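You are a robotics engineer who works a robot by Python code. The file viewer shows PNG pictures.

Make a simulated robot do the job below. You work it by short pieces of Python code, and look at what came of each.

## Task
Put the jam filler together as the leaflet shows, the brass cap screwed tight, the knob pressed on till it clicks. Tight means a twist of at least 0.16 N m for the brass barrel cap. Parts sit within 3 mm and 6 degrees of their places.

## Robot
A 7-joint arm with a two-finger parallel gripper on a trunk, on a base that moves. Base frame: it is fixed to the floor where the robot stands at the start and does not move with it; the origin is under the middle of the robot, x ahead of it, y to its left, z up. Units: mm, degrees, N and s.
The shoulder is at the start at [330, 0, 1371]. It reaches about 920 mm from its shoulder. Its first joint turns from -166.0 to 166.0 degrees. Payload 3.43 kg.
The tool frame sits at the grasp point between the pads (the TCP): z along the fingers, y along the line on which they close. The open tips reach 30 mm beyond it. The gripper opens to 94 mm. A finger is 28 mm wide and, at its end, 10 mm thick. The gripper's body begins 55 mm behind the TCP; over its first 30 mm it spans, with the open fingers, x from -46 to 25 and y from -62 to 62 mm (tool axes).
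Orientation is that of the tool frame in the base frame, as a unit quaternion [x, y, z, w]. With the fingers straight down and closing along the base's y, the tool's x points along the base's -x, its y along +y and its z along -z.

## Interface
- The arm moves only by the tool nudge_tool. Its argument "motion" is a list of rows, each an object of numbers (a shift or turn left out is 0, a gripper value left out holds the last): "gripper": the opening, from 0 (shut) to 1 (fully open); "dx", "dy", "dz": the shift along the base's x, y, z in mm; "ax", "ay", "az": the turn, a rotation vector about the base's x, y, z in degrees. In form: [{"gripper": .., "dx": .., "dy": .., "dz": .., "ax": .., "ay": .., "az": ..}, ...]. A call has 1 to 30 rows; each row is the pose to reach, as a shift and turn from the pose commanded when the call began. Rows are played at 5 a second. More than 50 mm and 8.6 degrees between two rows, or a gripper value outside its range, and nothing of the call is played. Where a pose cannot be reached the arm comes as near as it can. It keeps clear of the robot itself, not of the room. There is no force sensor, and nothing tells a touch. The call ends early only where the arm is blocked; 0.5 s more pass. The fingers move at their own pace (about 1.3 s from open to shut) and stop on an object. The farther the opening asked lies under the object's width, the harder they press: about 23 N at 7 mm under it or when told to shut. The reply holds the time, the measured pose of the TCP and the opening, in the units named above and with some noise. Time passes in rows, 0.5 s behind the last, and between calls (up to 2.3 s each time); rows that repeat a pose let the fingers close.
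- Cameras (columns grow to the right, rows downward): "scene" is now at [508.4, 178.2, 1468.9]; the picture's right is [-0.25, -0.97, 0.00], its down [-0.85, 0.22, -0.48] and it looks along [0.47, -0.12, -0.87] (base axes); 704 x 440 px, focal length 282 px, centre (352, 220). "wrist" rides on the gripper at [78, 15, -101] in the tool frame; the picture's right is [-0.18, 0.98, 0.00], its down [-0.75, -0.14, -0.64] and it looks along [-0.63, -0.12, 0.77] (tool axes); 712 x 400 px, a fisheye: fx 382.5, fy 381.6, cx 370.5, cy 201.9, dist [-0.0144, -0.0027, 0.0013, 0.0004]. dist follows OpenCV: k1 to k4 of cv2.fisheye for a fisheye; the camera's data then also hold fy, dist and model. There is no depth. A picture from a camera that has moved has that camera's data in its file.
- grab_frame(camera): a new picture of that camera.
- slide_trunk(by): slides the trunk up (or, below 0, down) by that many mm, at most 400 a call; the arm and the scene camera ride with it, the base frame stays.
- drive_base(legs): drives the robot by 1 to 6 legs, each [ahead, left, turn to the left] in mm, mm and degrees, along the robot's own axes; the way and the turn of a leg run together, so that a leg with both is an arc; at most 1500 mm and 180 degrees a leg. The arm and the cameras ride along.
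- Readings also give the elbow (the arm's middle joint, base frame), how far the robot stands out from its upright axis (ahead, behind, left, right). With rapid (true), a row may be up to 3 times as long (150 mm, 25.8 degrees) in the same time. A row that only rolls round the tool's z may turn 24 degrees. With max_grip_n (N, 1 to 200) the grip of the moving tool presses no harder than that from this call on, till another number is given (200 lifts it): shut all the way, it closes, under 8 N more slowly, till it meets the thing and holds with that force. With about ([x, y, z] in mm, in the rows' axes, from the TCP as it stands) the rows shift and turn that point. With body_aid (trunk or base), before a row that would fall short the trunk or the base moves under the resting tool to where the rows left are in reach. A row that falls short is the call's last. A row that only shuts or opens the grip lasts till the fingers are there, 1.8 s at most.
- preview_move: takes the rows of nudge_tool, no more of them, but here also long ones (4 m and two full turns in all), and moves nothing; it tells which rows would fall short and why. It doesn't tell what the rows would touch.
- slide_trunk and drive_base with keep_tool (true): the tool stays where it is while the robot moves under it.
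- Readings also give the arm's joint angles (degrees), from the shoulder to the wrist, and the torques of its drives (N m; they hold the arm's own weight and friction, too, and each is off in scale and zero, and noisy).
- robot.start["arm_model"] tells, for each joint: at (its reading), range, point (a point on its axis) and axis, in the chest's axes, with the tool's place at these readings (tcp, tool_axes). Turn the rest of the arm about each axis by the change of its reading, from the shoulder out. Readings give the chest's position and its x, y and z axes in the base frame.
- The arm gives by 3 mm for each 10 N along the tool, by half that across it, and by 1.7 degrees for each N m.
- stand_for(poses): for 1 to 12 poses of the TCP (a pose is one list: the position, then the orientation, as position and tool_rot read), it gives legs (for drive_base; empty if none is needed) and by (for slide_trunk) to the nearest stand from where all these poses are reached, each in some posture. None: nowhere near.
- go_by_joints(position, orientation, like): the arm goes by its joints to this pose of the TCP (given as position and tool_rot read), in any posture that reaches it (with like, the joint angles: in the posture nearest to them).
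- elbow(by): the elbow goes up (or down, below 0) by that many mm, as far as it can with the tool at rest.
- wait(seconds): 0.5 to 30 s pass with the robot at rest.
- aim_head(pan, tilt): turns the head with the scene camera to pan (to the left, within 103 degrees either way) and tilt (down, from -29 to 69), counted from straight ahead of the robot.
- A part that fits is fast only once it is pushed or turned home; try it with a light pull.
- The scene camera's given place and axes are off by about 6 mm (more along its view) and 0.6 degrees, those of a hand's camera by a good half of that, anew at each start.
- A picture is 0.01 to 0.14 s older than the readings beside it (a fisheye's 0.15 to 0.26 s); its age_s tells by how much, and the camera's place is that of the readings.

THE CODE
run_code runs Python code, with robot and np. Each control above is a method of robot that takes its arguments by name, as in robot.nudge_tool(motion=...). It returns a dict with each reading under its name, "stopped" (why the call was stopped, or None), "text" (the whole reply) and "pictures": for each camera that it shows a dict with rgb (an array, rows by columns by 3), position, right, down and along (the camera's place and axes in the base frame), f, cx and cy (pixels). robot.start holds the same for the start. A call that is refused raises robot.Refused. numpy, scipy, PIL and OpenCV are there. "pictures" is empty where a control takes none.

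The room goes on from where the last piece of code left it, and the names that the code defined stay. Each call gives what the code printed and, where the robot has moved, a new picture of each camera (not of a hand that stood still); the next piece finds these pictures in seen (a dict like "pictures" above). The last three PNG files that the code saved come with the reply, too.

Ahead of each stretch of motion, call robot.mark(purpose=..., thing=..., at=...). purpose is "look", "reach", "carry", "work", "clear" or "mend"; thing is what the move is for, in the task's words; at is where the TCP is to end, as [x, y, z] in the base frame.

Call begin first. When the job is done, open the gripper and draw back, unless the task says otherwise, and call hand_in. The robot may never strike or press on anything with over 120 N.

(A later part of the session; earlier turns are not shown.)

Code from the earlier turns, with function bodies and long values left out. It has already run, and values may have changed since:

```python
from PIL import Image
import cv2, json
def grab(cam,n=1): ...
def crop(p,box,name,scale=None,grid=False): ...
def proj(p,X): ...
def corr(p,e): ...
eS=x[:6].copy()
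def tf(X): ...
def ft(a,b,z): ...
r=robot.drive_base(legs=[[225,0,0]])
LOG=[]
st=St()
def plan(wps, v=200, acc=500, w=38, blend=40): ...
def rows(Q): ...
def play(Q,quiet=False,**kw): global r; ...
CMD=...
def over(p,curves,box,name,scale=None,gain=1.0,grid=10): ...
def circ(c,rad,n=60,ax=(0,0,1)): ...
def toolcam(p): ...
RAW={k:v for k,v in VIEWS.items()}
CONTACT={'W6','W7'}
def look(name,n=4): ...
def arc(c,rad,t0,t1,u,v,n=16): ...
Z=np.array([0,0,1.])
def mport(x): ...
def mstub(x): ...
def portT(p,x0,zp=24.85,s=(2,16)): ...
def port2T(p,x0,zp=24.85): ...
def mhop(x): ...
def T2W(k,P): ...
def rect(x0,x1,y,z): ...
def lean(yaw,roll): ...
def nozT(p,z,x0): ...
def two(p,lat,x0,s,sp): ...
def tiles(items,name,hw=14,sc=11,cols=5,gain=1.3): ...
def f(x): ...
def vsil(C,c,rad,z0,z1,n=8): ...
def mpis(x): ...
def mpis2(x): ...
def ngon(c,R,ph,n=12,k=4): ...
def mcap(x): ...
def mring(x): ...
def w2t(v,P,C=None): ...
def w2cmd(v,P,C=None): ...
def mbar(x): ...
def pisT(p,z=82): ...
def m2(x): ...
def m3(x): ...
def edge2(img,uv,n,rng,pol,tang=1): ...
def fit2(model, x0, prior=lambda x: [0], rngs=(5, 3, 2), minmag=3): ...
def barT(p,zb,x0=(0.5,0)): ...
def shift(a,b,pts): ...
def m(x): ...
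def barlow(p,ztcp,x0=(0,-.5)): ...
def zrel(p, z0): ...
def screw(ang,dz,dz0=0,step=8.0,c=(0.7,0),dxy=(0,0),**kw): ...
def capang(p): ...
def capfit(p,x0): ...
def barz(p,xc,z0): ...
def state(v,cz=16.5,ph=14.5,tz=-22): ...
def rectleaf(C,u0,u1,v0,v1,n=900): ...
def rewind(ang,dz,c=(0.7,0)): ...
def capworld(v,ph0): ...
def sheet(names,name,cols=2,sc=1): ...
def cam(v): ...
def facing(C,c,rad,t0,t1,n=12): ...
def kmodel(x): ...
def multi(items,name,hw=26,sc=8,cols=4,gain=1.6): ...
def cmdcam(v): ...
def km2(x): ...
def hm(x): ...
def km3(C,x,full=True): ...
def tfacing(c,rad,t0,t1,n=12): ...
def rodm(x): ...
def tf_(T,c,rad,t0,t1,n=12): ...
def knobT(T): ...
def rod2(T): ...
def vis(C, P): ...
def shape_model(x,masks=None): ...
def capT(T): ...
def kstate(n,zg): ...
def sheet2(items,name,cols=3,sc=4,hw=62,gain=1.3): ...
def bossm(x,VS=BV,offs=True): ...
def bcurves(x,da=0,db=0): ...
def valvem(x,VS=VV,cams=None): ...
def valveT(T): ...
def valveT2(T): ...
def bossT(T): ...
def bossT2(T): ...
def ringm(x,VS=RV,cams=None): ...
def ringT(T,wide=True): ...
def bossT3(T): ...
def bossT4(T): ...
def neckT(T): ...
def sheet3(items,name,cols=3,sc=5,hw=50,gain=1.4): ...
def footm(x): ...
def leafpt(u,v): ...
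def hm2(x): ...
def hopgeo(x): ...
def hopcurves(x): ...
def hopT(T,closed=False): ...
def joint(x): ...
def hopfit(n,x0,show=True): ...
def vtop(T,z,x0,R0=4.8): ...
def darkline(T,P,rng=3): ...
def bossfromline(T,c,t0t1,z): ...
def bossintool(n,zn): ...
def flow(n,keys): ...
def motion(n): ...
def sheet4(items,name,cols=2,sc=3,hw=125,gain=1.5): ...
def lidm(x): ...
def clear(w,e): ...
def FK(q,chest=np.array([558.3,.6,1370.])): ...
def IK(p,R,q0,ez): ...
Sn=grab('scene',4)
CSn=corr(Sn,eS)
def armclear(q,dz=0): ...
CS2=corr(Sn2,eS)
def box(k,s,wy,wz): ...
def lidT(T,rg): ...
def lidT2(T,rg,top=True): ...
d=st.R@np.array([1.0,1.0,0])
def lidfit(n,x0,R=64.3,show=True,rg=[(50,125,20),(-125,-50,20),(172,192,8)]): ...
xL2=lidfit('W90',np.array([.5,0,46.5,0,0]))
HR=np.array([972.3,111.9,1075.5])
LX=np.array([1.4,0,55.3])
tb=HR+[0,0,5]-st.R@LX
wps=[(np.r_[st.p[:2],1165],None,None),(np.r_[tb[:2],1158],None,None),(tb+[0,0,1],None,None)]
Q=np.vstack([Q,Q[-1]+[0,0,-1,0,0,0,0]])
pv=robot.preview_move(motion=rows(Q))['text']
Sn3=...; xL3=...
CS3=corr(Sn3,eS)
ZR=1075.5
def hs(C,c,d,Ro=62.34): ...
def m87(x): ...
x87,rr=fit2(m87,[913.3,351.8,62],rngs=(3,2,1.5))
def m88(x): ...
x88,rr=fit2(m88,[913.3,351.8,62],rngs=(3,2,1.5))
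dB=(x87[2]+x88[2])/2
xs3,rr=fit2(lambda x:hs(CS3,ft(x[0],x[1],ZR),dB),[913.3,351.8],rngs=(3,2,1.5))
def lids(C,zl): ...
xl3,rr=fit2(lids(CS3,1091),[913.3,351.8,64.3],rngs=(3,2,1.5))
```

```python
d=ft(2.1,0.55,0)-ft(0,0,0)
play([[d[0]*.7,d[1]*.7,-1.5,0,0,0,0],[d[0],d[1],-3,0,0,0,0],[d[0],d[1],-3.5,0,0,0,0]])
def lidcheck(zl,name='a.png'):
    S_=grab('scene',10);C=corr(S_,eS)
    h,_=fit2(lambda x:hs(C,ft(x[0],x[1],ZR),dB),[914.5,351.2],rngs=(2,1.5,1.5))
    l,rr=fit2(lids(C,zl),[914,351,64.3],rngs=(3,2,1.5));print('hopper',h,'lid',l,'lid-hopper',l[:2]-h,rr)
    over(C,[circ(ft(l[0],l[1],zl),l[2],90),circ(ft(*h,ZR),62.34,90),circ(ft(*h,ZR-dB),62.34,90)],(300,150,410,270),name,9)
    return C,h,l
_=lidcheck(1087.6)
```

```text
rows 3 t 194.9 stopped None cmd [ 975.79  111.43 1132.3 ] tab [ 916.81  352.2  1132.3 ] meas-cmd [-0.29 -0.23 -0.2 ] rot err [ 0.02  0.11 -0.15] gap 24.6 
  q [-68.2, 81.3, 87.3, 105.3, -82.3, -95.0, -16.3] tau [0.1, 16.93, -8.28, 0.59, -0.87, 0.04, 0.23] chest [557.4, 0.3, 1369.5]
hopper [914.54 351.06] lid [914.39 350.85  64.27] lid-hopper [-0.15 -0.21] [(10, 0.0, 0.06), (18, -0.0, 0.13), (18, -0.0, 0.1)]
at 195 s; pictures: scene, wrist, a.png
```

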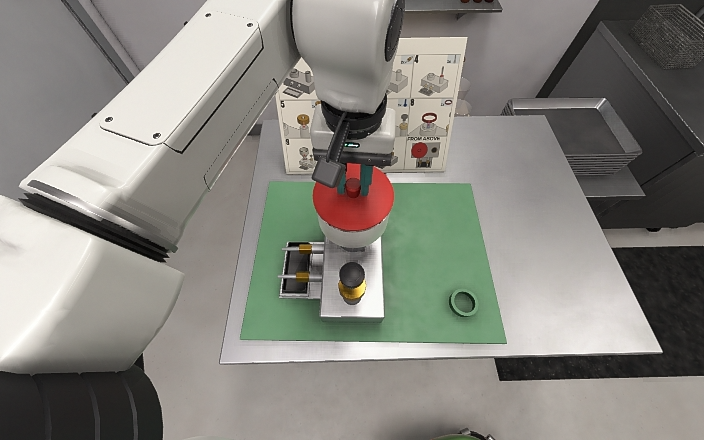

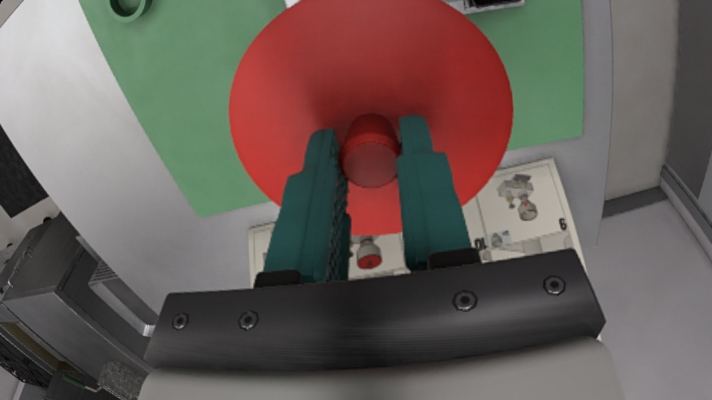

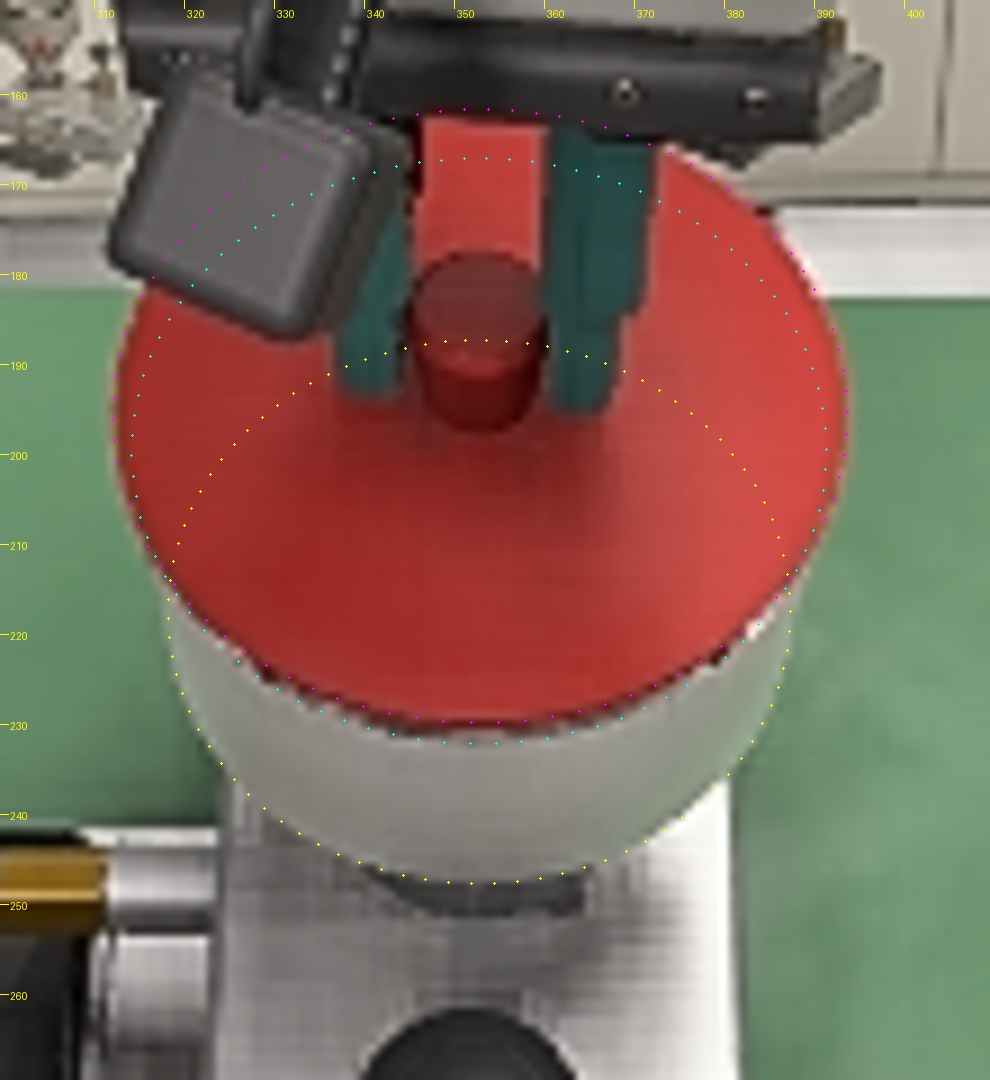

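```python
play([[0,.1,-z,0,0,0,0] for z in (1.3,3,4.6,5.5)])
look('W92',5);xL4=lidfit('W92',xL3,show=False)
_=lidcheck(1082.1)
```

```text
rows 4 t 196.2 stopped None cmd [ 975.79  111.53 1126.8 ] tab [ 916.78  352.29 1126.8 ] meas-cmd [-0.59 -0.73 -0.6 ] rot err [ 0.02  0.11 -0.15] gap 24.6 
  q [-68.3, 80.7, 87.8, 105.3, -81.6, -94.7, -16.2] tau [-0.56, 17.61, -9.17, 1.22, -0.86, 0.02, 0.22] chest [557.4, 0.3, 1369.5]
W92 cam in cmd tool [  78.84   14.91 -101.7 ] [0.03 0.09 0.24]
W92 lid [ 1.59 -0.02 44.92  0.07 -0.29] [(20, -0.0, 0.11), (19, 0.0, 0.06), (7, -0.12, 0.37)]
hopper [914.56 351.12] lid [913.78 350.8   64.14] lid-hopper [-0.78 -0.32] [(10, -0.01, 0.05), (18, -0.01, 0.08), (18, 0.01, 0.06)]
at 196 s; pictures: scene, wrist, a.png
```

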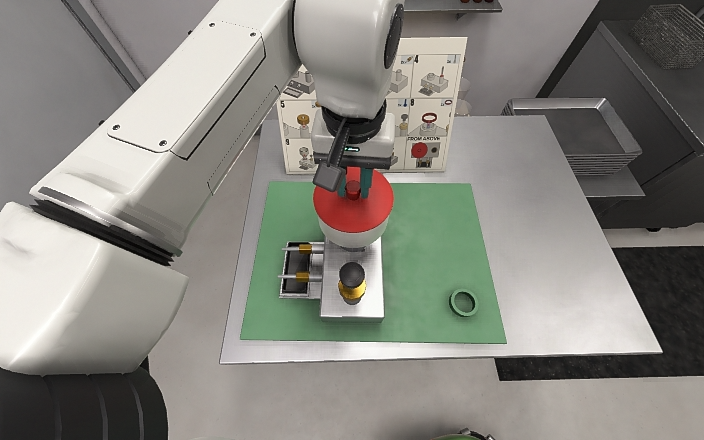

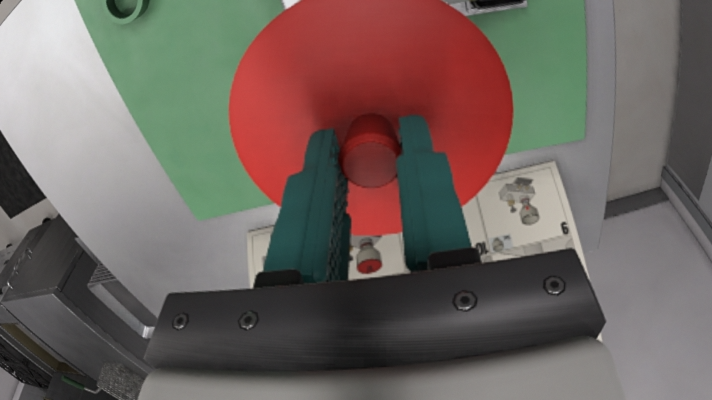

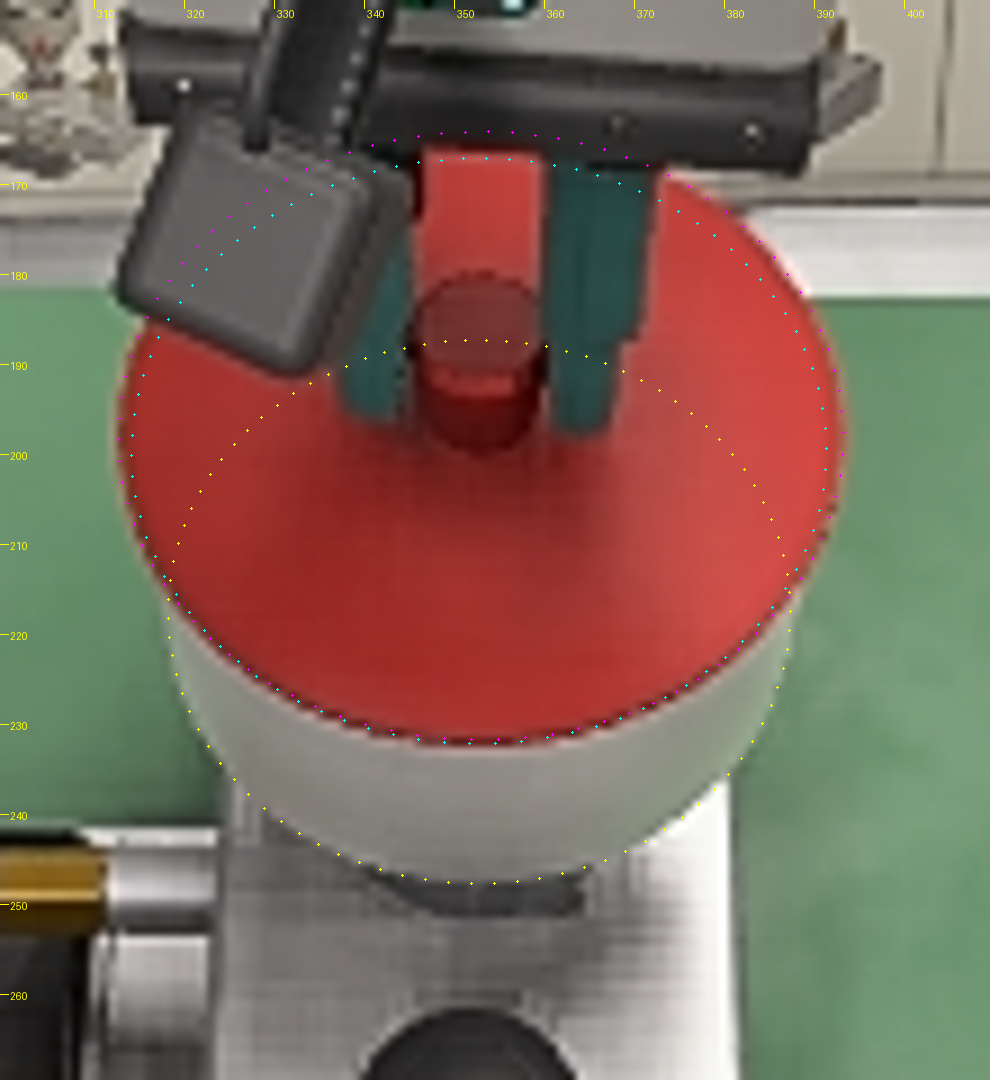

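```python
robot.mark(purpose='work',thing='red lid',at=list(st.p-[0,0,10]))
d=ft(.4,.2,0)-ft(0,0,0)
play([[d[0],d[1],-z,0,0,0,0] for z in (2,4.5,7,9,10)])
look('W93',5);CONTACT.add('W93') if isinstance(CONTACT,set) else CONTACT.append('W93')
xL5=lidfit('W93',xL3,show=False)
zt=(r['position'][2]+RAW['W93']['position'][2]-101.7)/2;print('tcp z',zt,'lid edge z',zt-xL5[2],'over rim',zt-xL5[2]-ZR)
_=lidcheck(zt-xL5[2])
```

```text
rows 5 t 197.4 stopped None cmd [ 976.22  111.62 1116.8 ] tab [ 917.18  352.49 1116.8 ] meas-cmd [-1.82 -0.52  7.  ] rot err [ 0.15  0.21 -0.15] gap 24.6 
  q [-68.2, 80.5, 87.9, 105.0, -81.2, -94.6, -16.1] tau [0.03, 11.84, -2.16, -0.9, 0.48, 0.27, 0.17] chest [557.3, 1.8, 1369.5]
W93 cam in cmd tool [  76.36   15.29 -109.9 ] [-0.07  0.13  0.22]
W93 lid [ 1.66 -0.03 44.93  0.08 -0.25] [(20, 0.01, 0.08), (19, 0.01, 0.05), (7, -0.01, 0.38)]
tcp z 1124.4 lid edge z 1079.4738992976984 over rim 3.973899297698381
hopper [914.63 351.12] lid [914.77 351.16  64.23] lid-hopper [0.15 0.03] [(10, -0.01, 0.07), (18, -0.0, 0.12), (18, -0.01, 0.02)]
at 197 s; pictures: scene, wrist, a.png
```

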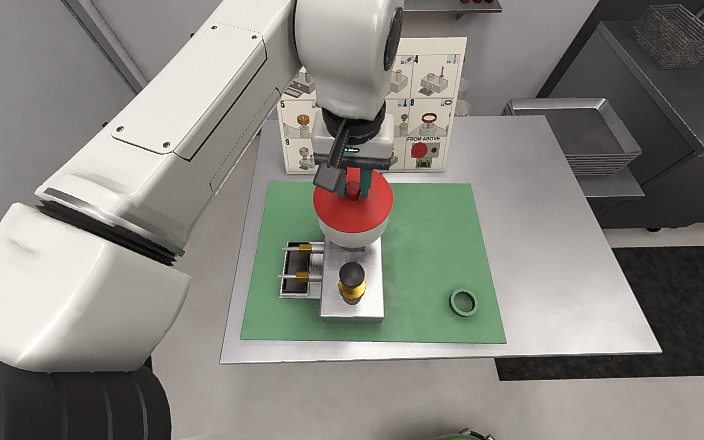

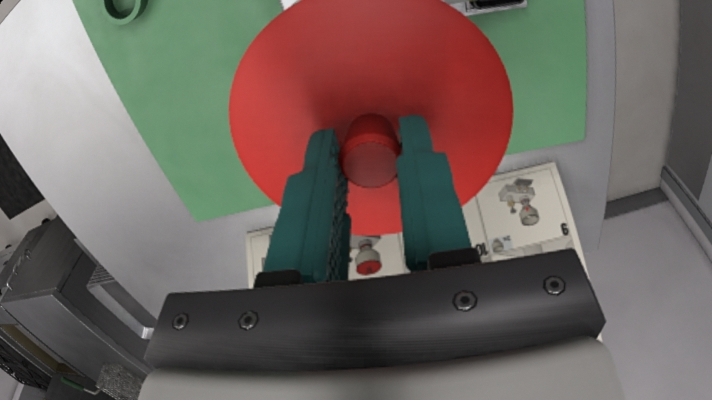

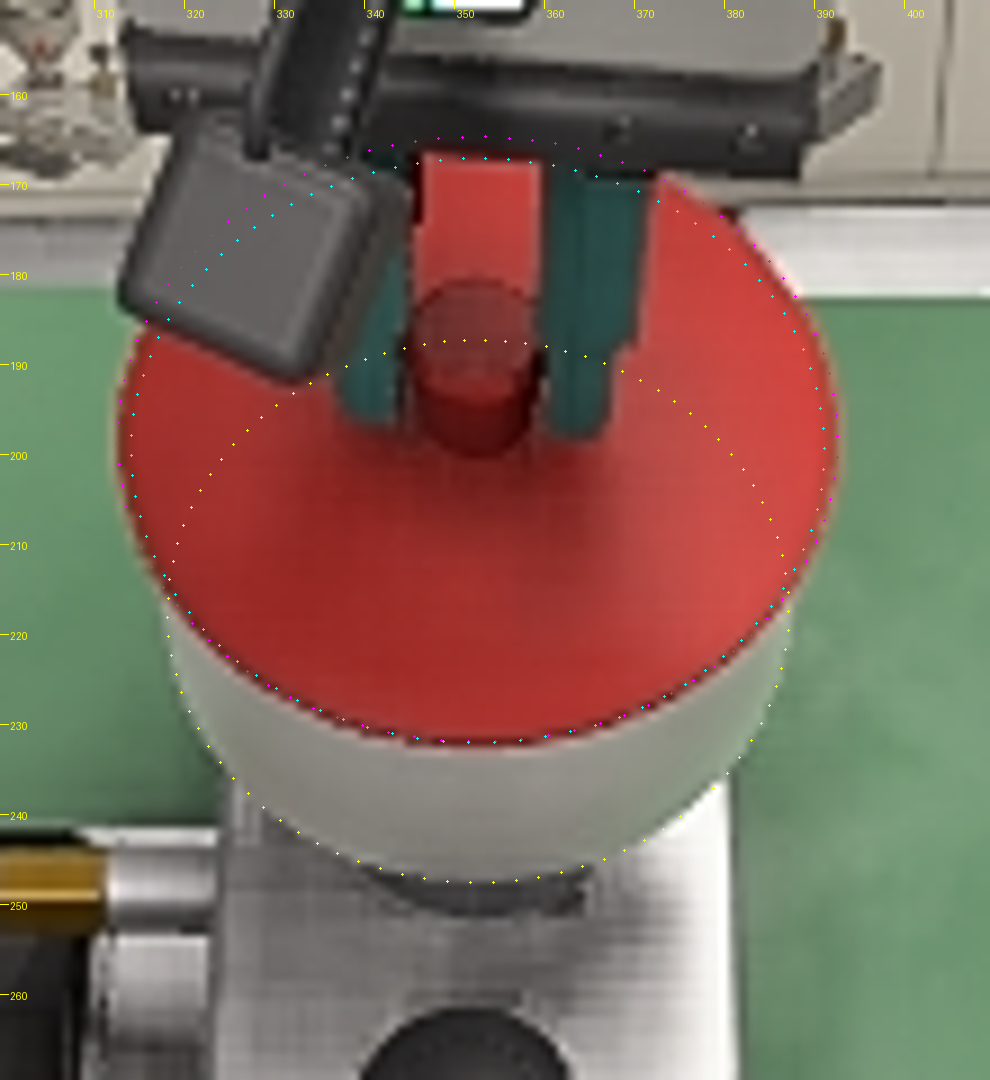

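```python
def fkz(n):
    for l in LOG[::-1]:
        if np.allclose(l['cmd'],CMD[n][0]) :
            k=FK(l['r']['joint angles'],np.array(l['r']['chest position']));return round(k['tcp'][2],1),l['r']['position'][2],round(RAW[n]['position'][2]-101.7,1),round(l['cmd'][2],1)
for n in ('W73','W77','W78','W86','W87','W89','W90','W91','W92','W93'): print(n,fkz(n))
from scipy.ndimage import map_coordinates
import matplotlib;matplotlib.use('Agg');import matplotlib.pyplot as plt
fig,axs=plt.subplots(1,4,figsize=(16,5))
for ax_,(v,t0,t1) in zip(axs,(('W72',-5,12),('W73',-5,12),('W19',-40,-20),('W68',-15,15))):
    C=cam(v);c=ft(953.8,205.2,877);prof=[];zs=np.linspace(-16,6,89)
    for P in facing(C,c,64.3,t0,t1,25):
        uv=proj(C,P+zs[:,None]*Z);prof.append([map_coordinates(C['rgb'][...,k_].astype(float),[uv[:,1],uv[:,0]],order=3) for k_ in range(3)])
    m=np.mean(prof,0)
    for k_,col in enumerate('rgb'):ax_.plot(zs,m[k_],col)
    ax_.set_title('%s  %.2f mm/px'%(v,1/np.linalg.norm(proj(C,P)-proj(C,P+Z))));ax_.grid();ax_.set_xticks(range(-16,7,2))
plt.tight_layout();plt.savefig('a.png',dpi=90)
crop((255*(RAW['W73']['rgb']/255.)**(1/1.6)).astype(np.uint8),(140,185,245,235),'b.png',14,grid=10)
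```

```text
W73 (np.float64(903.3), 903.5, np.float64(904.2), np.float64(903.0))
W77 (np.float64(1014.1), 1013.3, np.float64(1014.3), np.float64(1013.0))
W78 (np.float64(1014.8), 1015.3, np.float64(1013.7), np.float64(1014.2))
W86 (np.float64(1087.8), 1087.6, np.float64(1087.9), np.float64(1084.7))
W87 (np.float64(1088.0), 1086.3, np.float64(1087.2), np.float64(1088.7))
W89 (np.float64(923.3), 922.8, np.float64(922.2), np.float64(922.5))
W90 (np.float64(923.0), 922.0, np.float64(922.0), np.float64(922.5))
W91 (np.float64(1136.8), 1135.9, np.float64(1136.1), np.float64(1135.8))
W92 (np.float64(1126.9), 1126.2, np.float64(1126.8), np.float64(1126.8))
W93 (np.float64(1124.7), 1123.8, np.float64(1125.0), np.float64(1116.8))
Traceback (most recent call last):
  File "code150", line 8, in <module>
    import matplotlib;matplotlib.use('Agg');import matplotlib.pyplot as plt
    ^^^^^^^^^^^^^^^^^
ModuleNotFoundError: No module named 'matplotlib'
at 197 s; pictures: none, as the robot has not moved
```

```python
zs=np.arange(-14,4.1,.5)
for v,t0,t1 in (('W72',-5,12),('W73',-5,12),('W19',-40,-20),('W68',-15,15)):
    C=cam(v);c=ft(953.8,205.2,877);prof=[]
    def mm(x): return [(C,facing(C,c+[0,0,x[0]],64.3,t0,t1,25),c+[0,0,x[0]],-1,[1,0,0])]
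    z0,_=fit2(mm,[0.],rngs=(5,3,2))
    for P in facing(C,c+[0,0,z0[0]],64.3,t0,t1,25):
        uv=proj(C,P+zs[:,None]*Z);prof.append([map_coordinates(C['rgb'][...,k_].astype(float),[uv[:,1],uv[:,0]],order=3) for k_ in range(3)])
    m=np.mean(prof,0);print(v,z0,'%.2f mm/px'%(1/np.linalg.norm(proj(C,P)-proj(C,P+Z))))
    print('  '.join('%.1f:%d/%d/%d'%(z,*m[:,i]) for i,z in enumerate(zs) if z>-9))
crop((255*(RAW['W73']['rgb']/255.)**(1/1.6)).astype(np.uint8),(140,185,245,235),'b.png',14,grid=10)
```

```text
W72 [-0.37] 0.71 mm/px
-8.5:26/47/42  -8.0:25/47/41  -7.5:25/46/41  -7.0:25/46/41  -6.5:25/45/40  -6.0:24/45/40  -5.5:24/45/40  -5.0:24/45/40  -4.5:24/44/40  -4.0:24/44/40  -3.5:25/44/40  -3.0:25/43/39  -2.5:25/43/39  -2.0:25/43/39  -1.5:26/42/39  -1.0:27/43/39  -0.5:30/44/40  0.0:34/47/43  0.5:39/49/46  1.0:42/51/48  1.5:44/52/48  2.0:45/52/48  2.5:45/52/48  3.0:45/51/48  3.5:45/51/48  4.0:45/51/48
W73 [1.1] 0.66 mm/px
-8.5:29/41/34  -8.0:28/39/32  -7.5:27/37/30  -7.0:25/35/29  -6.5:24/33/28  -6.0:24/33/27  -5.5:23/32/27  -5.0:23/31/26  -4.5:22/30/25  -4.0:22/30/25  -3.5:23/29/24  -3.0:23/28/23  -2.5:25/27/23  -2.0:26/26/23  -1.5:27/25/22  -1.0:31/25/22  -0.5:42/31/28  0.0:62/42/39  0.5:82/54/51  1.0:94/60/57  1.5:98/60/57  2.0:98/59/56  2.5:98/58/55  3.0:98/58/55  3.5:98/58/54  4.0:98/58/55
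W19 [-0.83] 0.94 mm/px
-8.5:30/45/40  -8.0:29/44/39  -7.5:29/44/39  -7.0:29/43/39  -6.5:29/43/38  -6.0:28/42/37  -5.5:28/41/37  -5.0:27/40/36  -4.5:27/39/35  -4.0:26/38/34  -3.5:25/37/33  -3.0:24/35/31  -2.5:23/33/30  -2.0:22/32/29  -1.5:22/31/28  -1.0:22/31/29  -0.5:23/32/30  0.0:24/34/32  0.5:26/35/33  1.0:26/36/34  1.5:26/36/34  2.0:26/35/34  2.5:26/34/33  3.0:25/33/32  3.5:25/32/31  4.0:25/31/30
W68 [-3.18] 1.22 mm/px
-8.5:34/42/33  -8.0:33/41/32  -7.5:32/41/31  -7.0:31/40/31  -6.5:31/39/30  -6.0:31/38/29  -5.5:31/38/29  -5.0:31/37/28  -4.5:31/35/26  -4.0:31/33/25  -3.5:32/30/22  -3.0:32/26/19  -2.5:34/22/15  -2.0:37/19/13  -1.5:43/18/13  -1.0:54/20/16  -0.5:68/25/21  0.0:84/32/29  0.5:100/40/38  1.0:114/47/44  1.5:124/51/49  2.0:131/53/51  2.5:135/54/52  3.0:138/54/52  3.5:139/53/51  4.0:139/53/51
at 197 s; pictures: b.png
```

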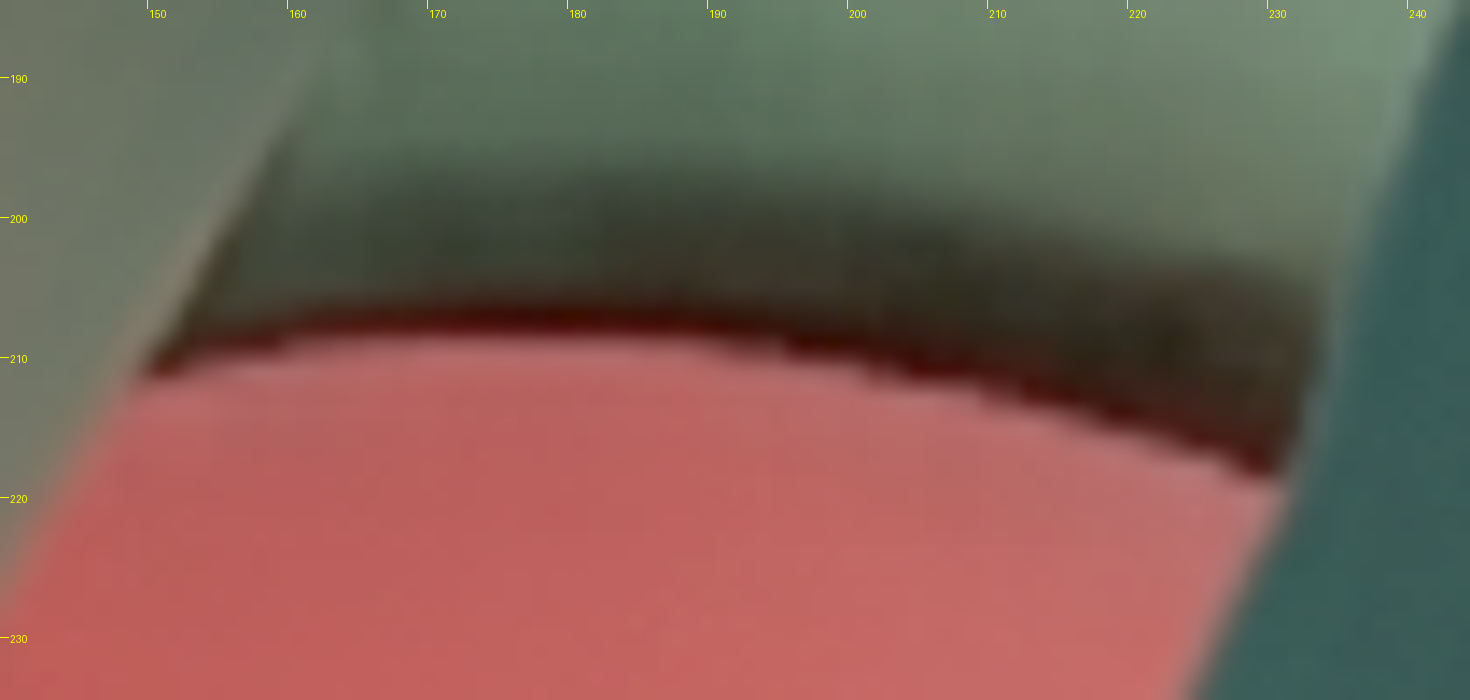

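```python
play([[0,0,-z,0,0,0,0] for z in (1.5,3,4,4.2)])
look('W94',5);CONTACT.add('W94') if isinstance(CONTACT,set) else CONTACT.append('W94')
xL6=lidfit('W94',xL3,show=False);print(fkz('W94'))
zt=fkz('W94')[0];print('lid edge z',zt-xL6[2])
_=lidcheck(zt-.3-xL6[2])
```

```text
rows 4 t 198.4 stopped None cmd [ 976.22  111.62 1112.6 ] tab [ 917.18  352.49 1112.6 ] meas-cmd [-1.82 -0.52 11.2 ] rot err [ 0.02  0.11 -0.15] gap 24.6 
  q [-68.2, 80.9, 88.3, 104.9, -81.7, -94.0, -16.1] tau [0.39, 9.78, 0.15, 0.31, 1.09, 0.25, 0.22] chest [557.0, 1.8, 1369.2]
W94 cam in cmd tool [  77.5    15.51 -112.9 ] [-0.09  0.08  0.25]
W94 lid [ 1.72 -0.01 44.95  0.14 -0.18] [(20, -0.01, 0.1), (19, -0.0, 0.04), (7, 0.08, 0.38)]
(np.float64(1124.3), 1123.8, np.float64(1123.8), np.float64(1112.6))
lid edge z 1079.3537710730864
hopper [914.51 351.13] lid [915.05 351.14  64.3 ] lid-hopper [0.54 0.01] [(10, -0.0, 0.05), (18, 0.01, 0.09), (18, -0.0, 0.05)]
at 198 s; pictures: scene, wrist, a.png
```

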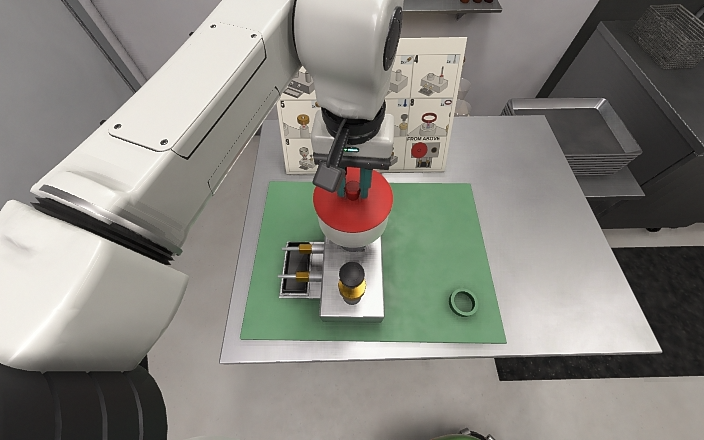

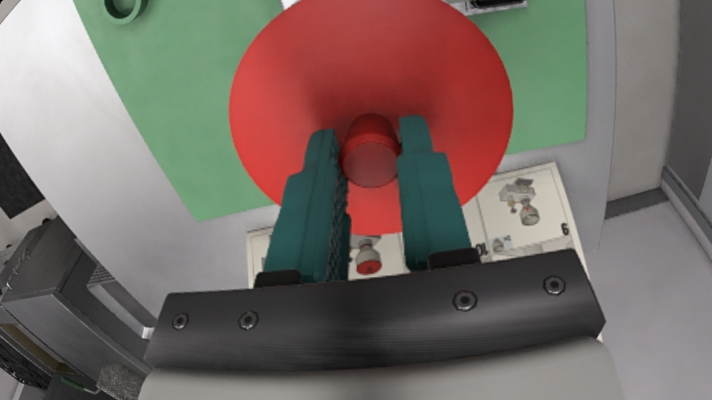

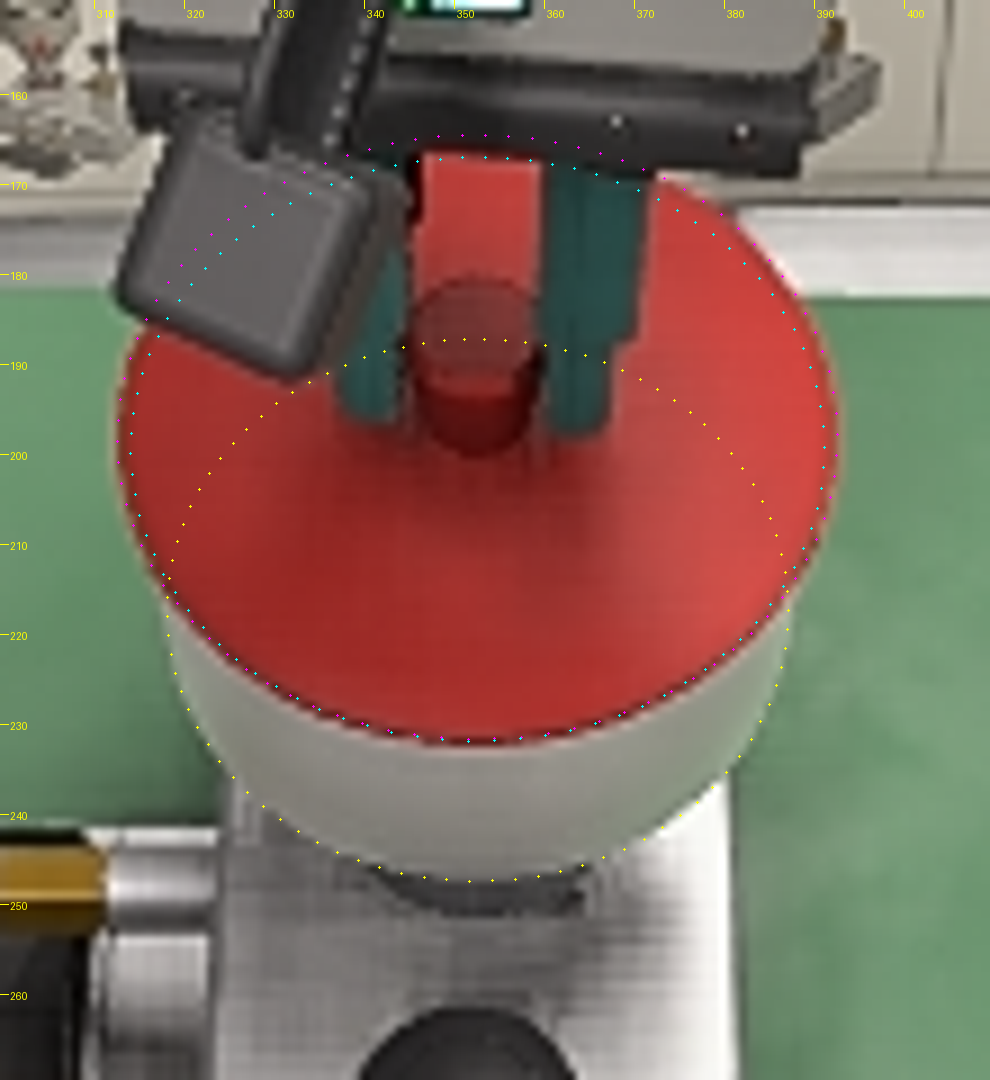

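```python
p0=st.p.copy();end=ft(850,560,1150)
robot.mark(purpose='clear',thing='red lid',at=list(end))
play([[0,0,5,0,0,0,0],[0,0,10,0,0,0,0],[0,0,11.4,0,0,0,50/94],[0,0,11.6,0,0,0,50/94],[0,0,12,0,0,0,50/94],[0,0,13,0,0,0,50/94]])
look('W95',4);xL7=lidfit('W95',xL3,show=False,rg=[(50,120,20),(-120,-50,20),(172,192,8)])
wps=[(np.r_[st.p[:2],1180],None,70/94),(end,None,1.0)]
Q=plan(wps,170,350,38,[20]);Q=np.vstack([Q,Q[-1]])
print(np.array([np.r_[tf(st.p+q[:3]),q[6]*94] for q in Q]).round(1))
pv=robot.preview_move(motion=rows(Q))['text'];print(pv)
if 'every row' in pv and r['finger_gap']>44:
    play(Q)
    look('W96',8)
    Sf=grab('scene',12);crop(Sf,(265,150,410,335),'a.png',7,grid=10)
    crop(RAW['W96'],(0,0,400,300),'b.png',4,grid=20)
```

```text
rows 6 t 199.8 stopped None cmd [ 976.22  111.62 1125.6 ] tab [ 917.18  352.49 1125.6 ] meas-cmd [-0.02 -1.12 -0.1 ] rot err [ 0.02  0.11 -0.28] gap 49.6 
  q [-68.2, 81.0, 88.1, 105.1, -81.8, -94.3, -16.3] tau [-0.14, 17.49, -8.27, 0.7, -0.94, -0.21, 0.2] chest [558.1, 1.2, 1369.3]
W95 cam in cmd tool [  77.66   14.49 -100.9 ] [-0.01  0.01  0.27]
W95 lid [ 2.29  0.84 45.53  0.04 -0.08] [(20, -0.01, 0.11), (16, 0.01, 0.09), (8, 0.1, 0.22)]
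[[ 917.2  352.5 1131.7   52.2]
 [ 917.2  352.5 1149.9   58.9]
 [ 914.7  360.2 1176.3   69.9]
 [ 905.1  390.  1174.6   74.3]
 [ 895.4  419.8 1170.3   77.8]
 [ 885.7  449.7 1166.    81.2]
 [ 876.1  479.5 1161.6   84.7]
 [ 866.4  509.4 1157.3   88.1]
 [ 857.4  537.1 1153.3   91.4]
 [ 851.9  554.3 1150.8   93.3]
 [ 850.   560.  1150.    94. ]
 [ 850.   560.  1150.    94. ]]
every row is in reach
rows 12 t 202.4 stopped None cmd [ 963.14  329.34 1150.  ] tab [ 850.  560. 1150.] meas-cmd [-0.04 -0.84 -0.5 ] rot err [ 0.09 -0.13 -0.39] gap 94.1 
  q [-83.4, 80.9, 81.7, 85.6, -80.1, -97.5, 19.5] tau [-0.26, 20.68, -8.73, 1.85, -0.77, 0.0, 0.03] chest [557.4, 1.3, 1372.9]
W96 cam in cmd tool [  77.49   16.02 -101.5 ] [-0.18 -0.01  0.48]
at 202 s; pictures: scene, wrist, a.png, b.png
```

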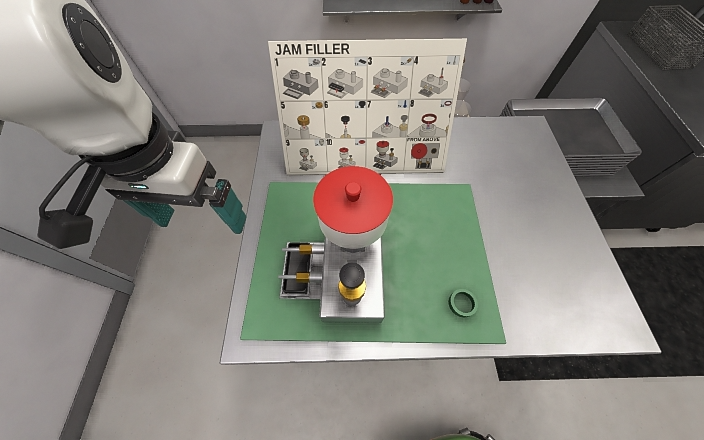

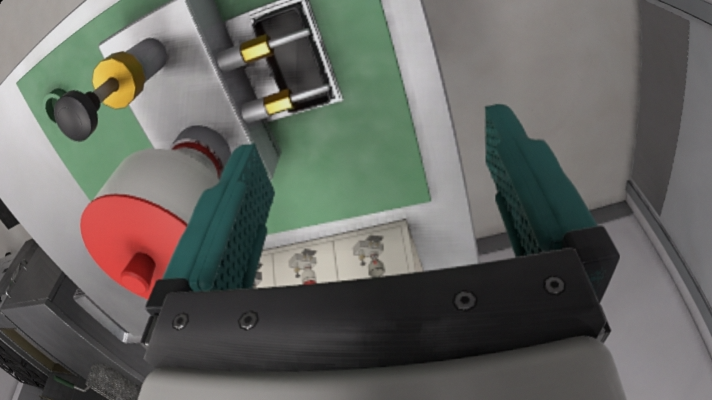

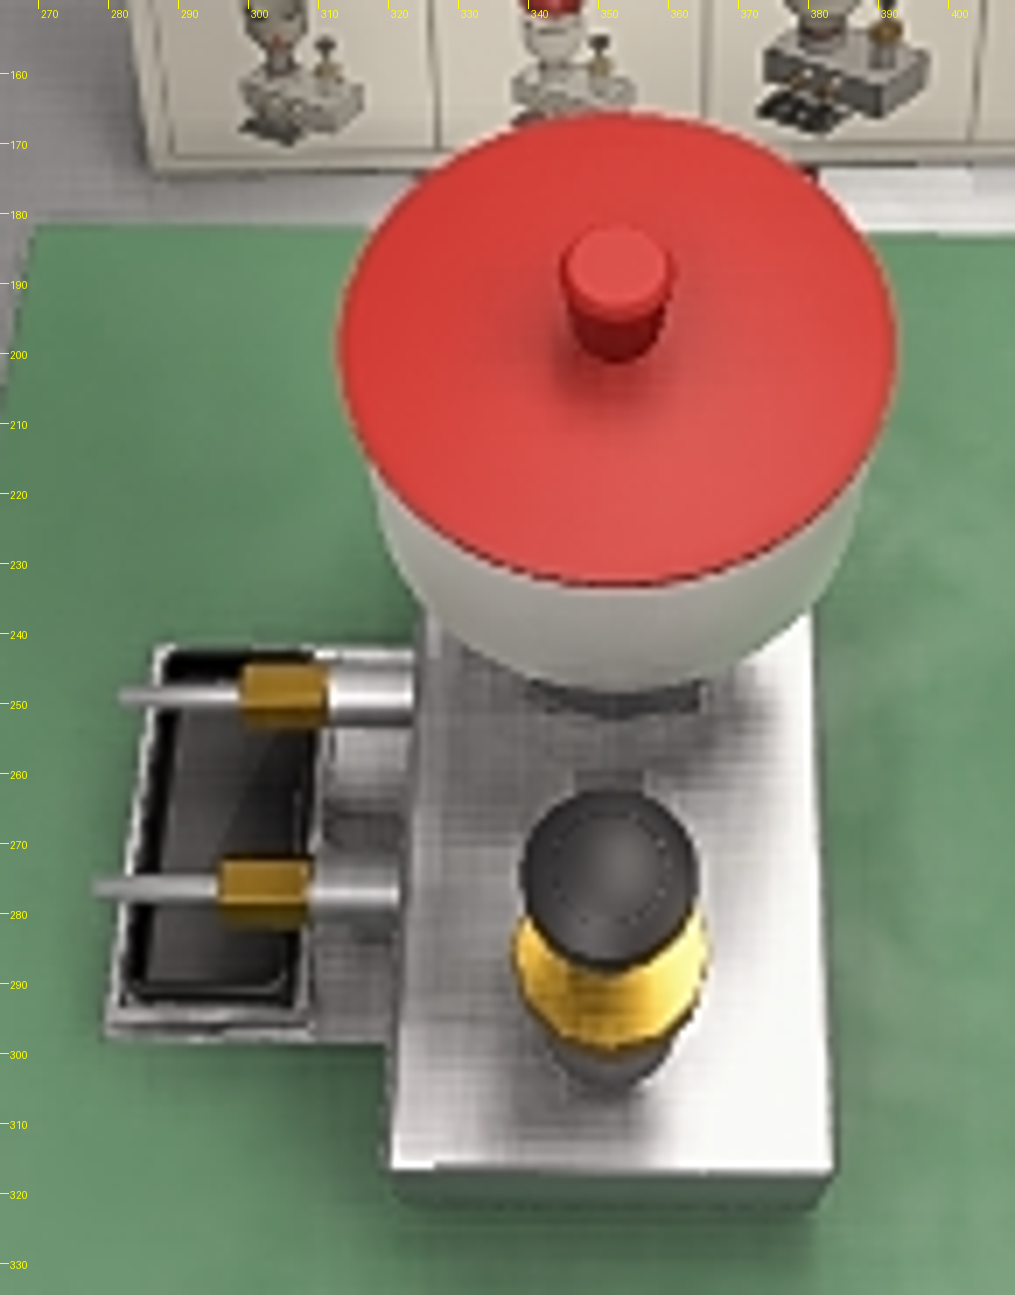

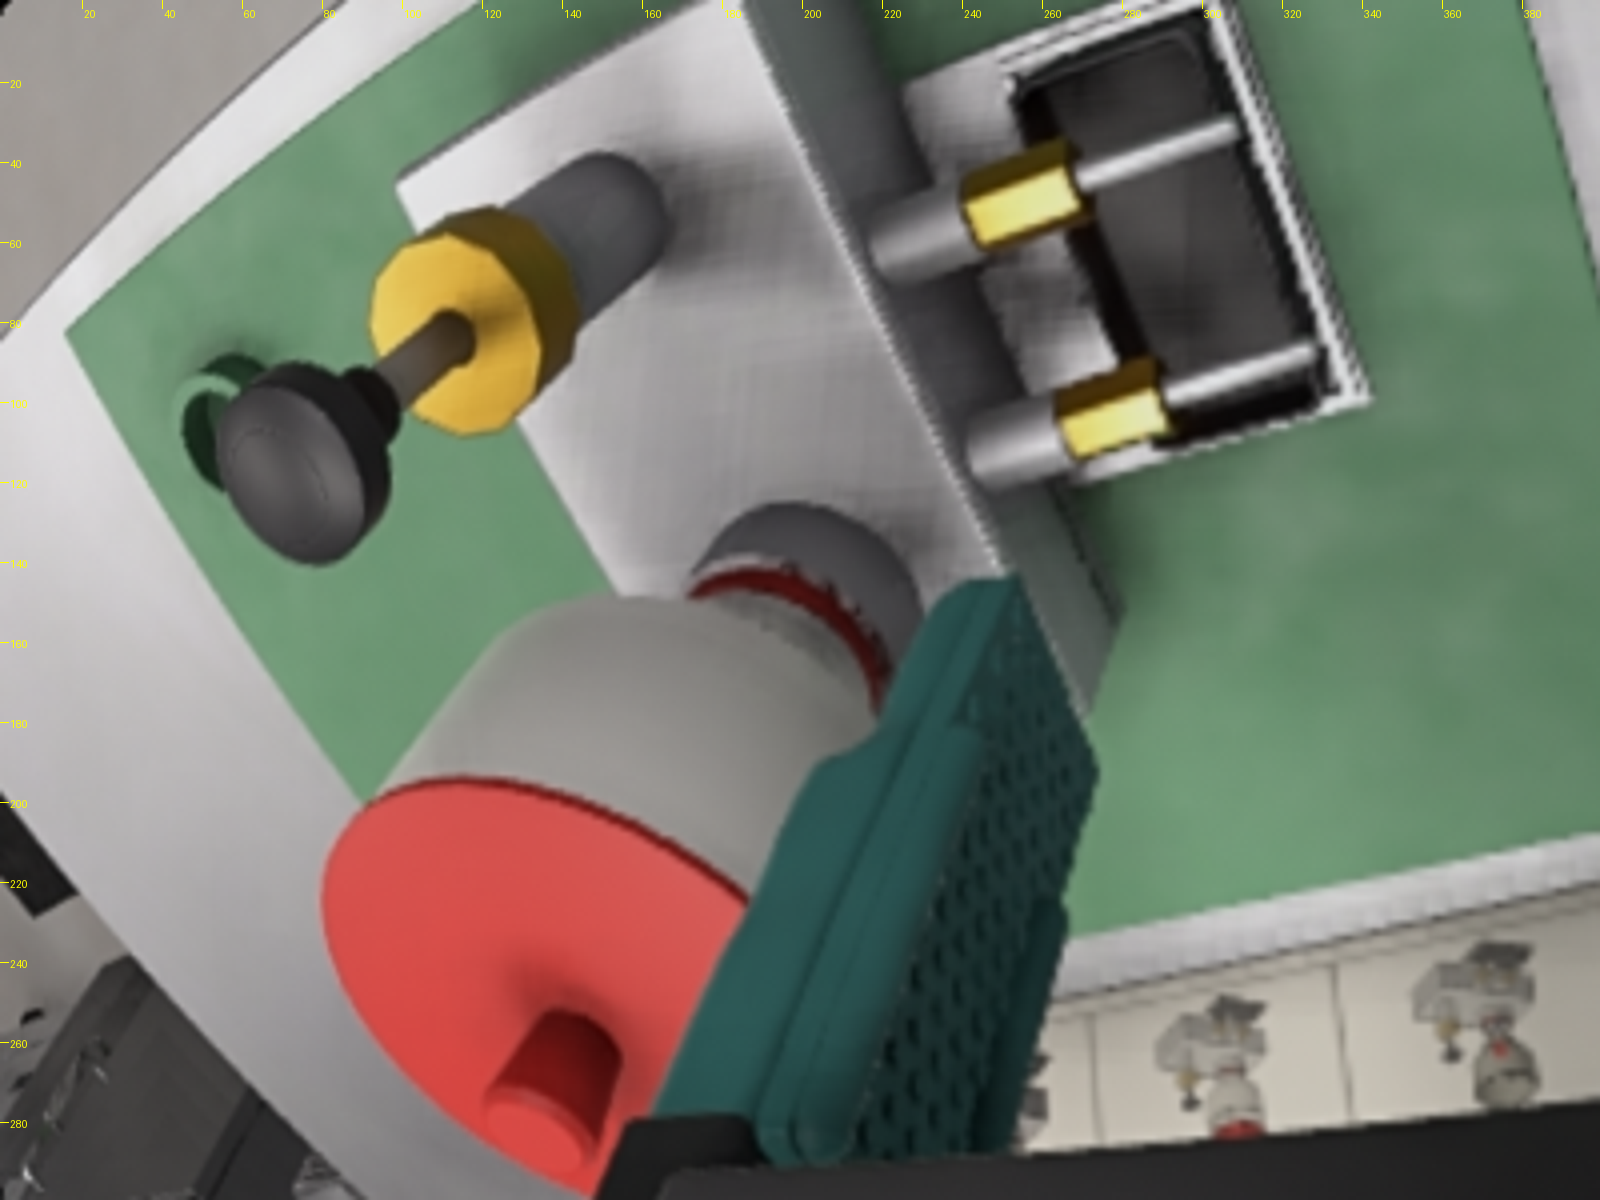

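```python
CSf=corr(Sf,eS)
pts=[(283,249),(279,276),(305,249),(302,277),(282,295),(321,316),(383,317),(463,303)]
ref=[(269,182),(506,343),(241,339),(470,184)]
for nm,S_ in (('at hopper release',Sn),('at lid hover',Sn3)):
    print(nm,(shift(S_,Sf,pts)-shift(S_,Sf,ref).mean(0)).round(2).tolist())
def rect(C,z,a0,a1,b0,b1,s=6):
    Aa,Bb=np.meshgrid(np.arange(a0,a1,1/s),np.arange(b1,b0,-1/s));P=ft(0,0,z)+Aa[...,None]*(ft(1,0,0)-ft(0,0,0))+Bb[...,None]*(ft(0,1,0)-ft(0,0,0))
    uv=proj(C,P).astype(np.float32);return cv2.remap(C['rgb'],uv[...,0],uv[...,1],cv2.INTER_CUBIC)
o=np.hstack([rect(cam(v),905,790,940,395,520,5) for v in ('W29','W96')]);Image.fromarray(o).save('a.png')
crop(RAW['W96'],(75,120,235,240),'b.png',9,grid=20)
```

```text
at hopper release [[-14.140000343322754, 53.849998474121094], [-14.15999984741211, 53.720001220703125], [-14.319999694824219, 53.88999938964844], [-14.180000305175781, 53.77000045776367], [-14.0600004196167, 53.599998474121094], [-14.390000343322754, 53.59000015258789], [-14.449999809265137, 53.790000915527344], [-14.680000305175781, 53.630001068115234]]
at lid hover [[3.1700000762939453, 20.690000534057617], [3.1500000953674316, 20.43000030517578], [3.0, 20.700000762939453], [3.0299999713897705, 20.68000030517578], [3.2200000286102295, 20.5], [2.759999990463257, 20.43000030517578], [2.5799999237060547, 20.270000457763672], [2.3499999046325684, 20.239999771118164]]
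at 202 s; pictures: a.png, b.png
```

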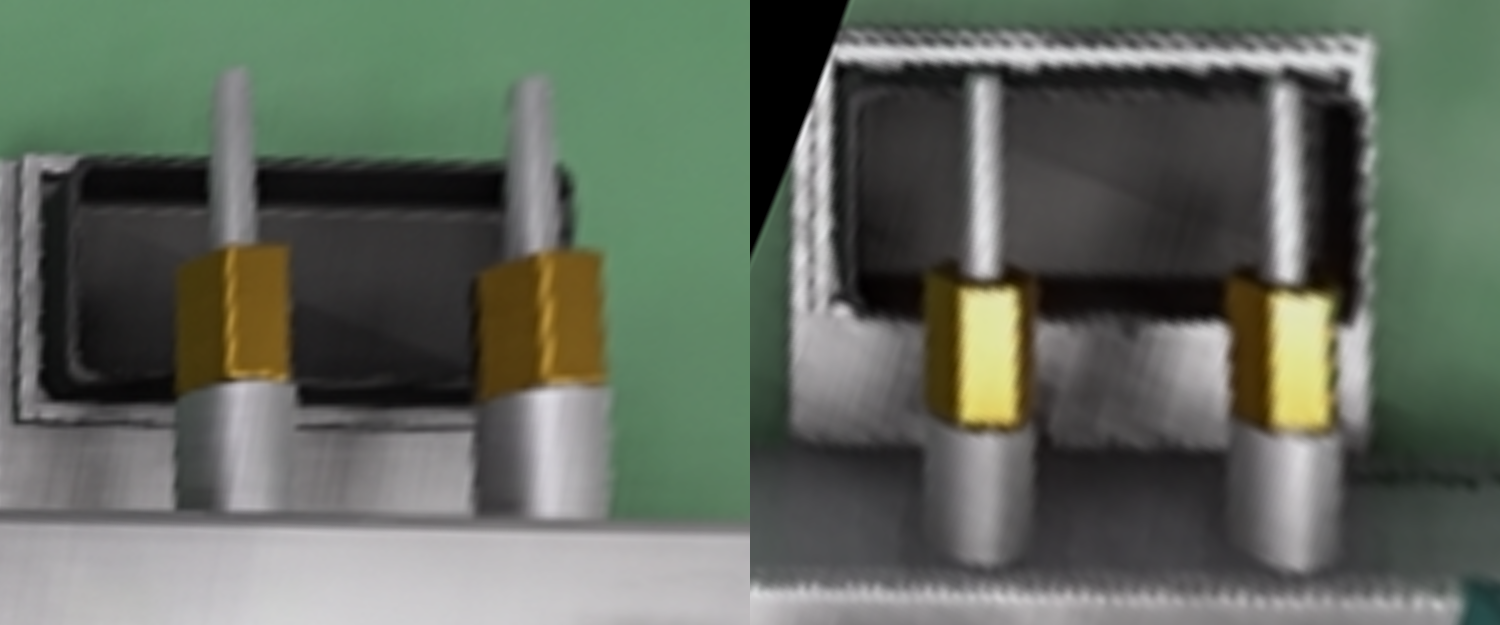

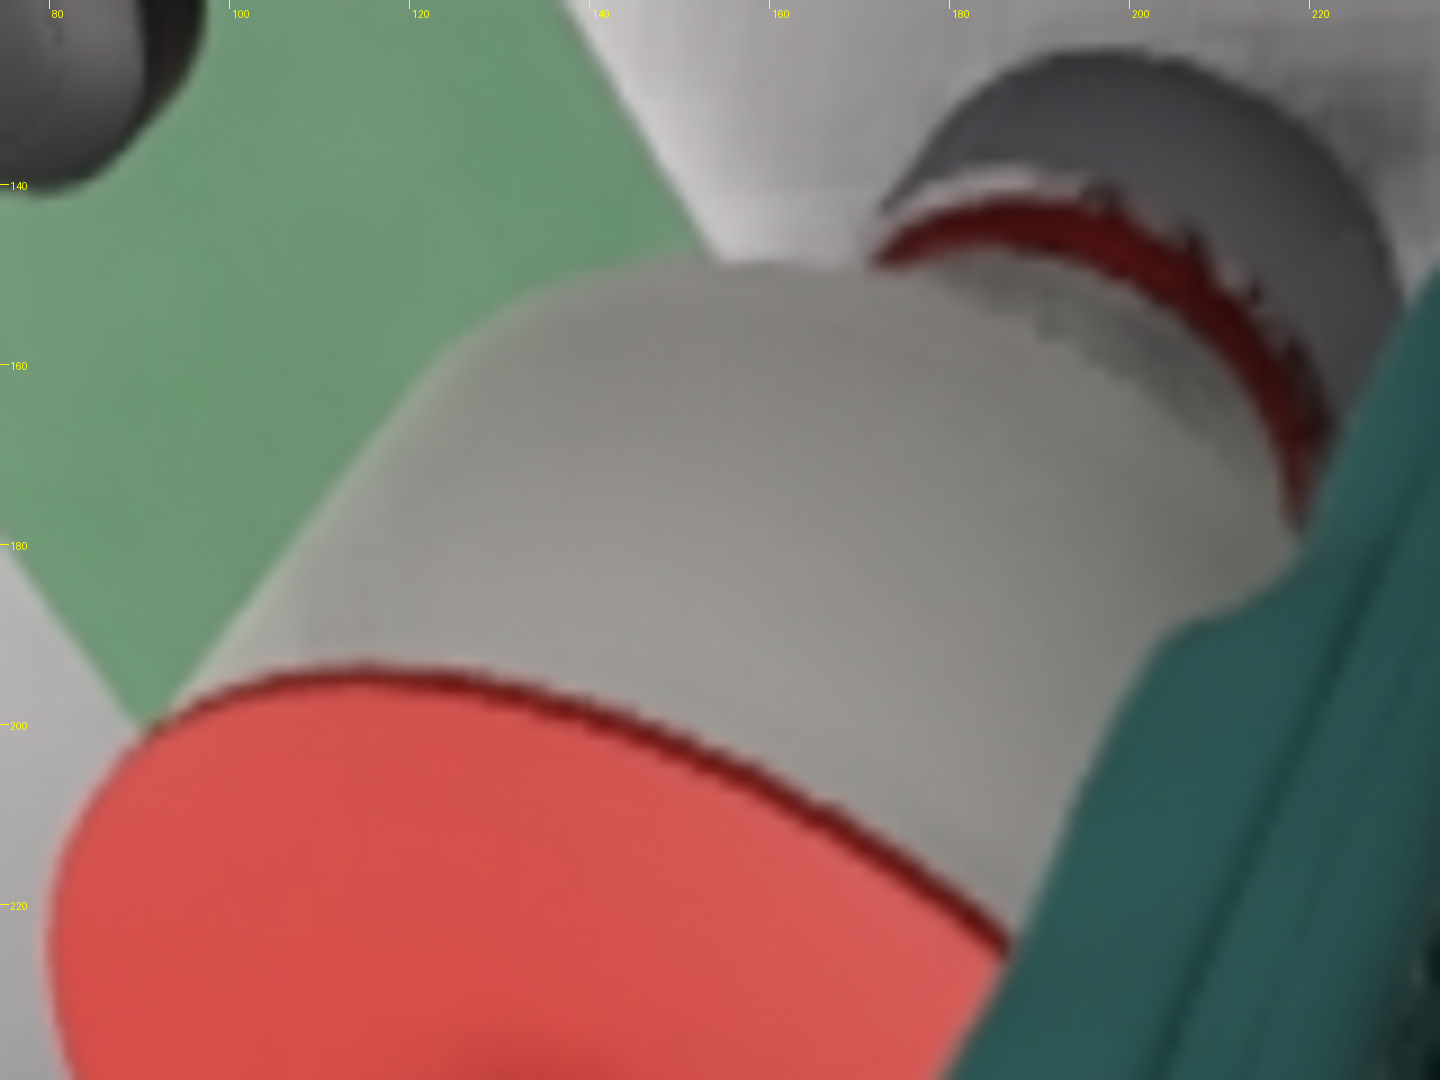

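Request:
hand_in()

```text
Handed in.
```

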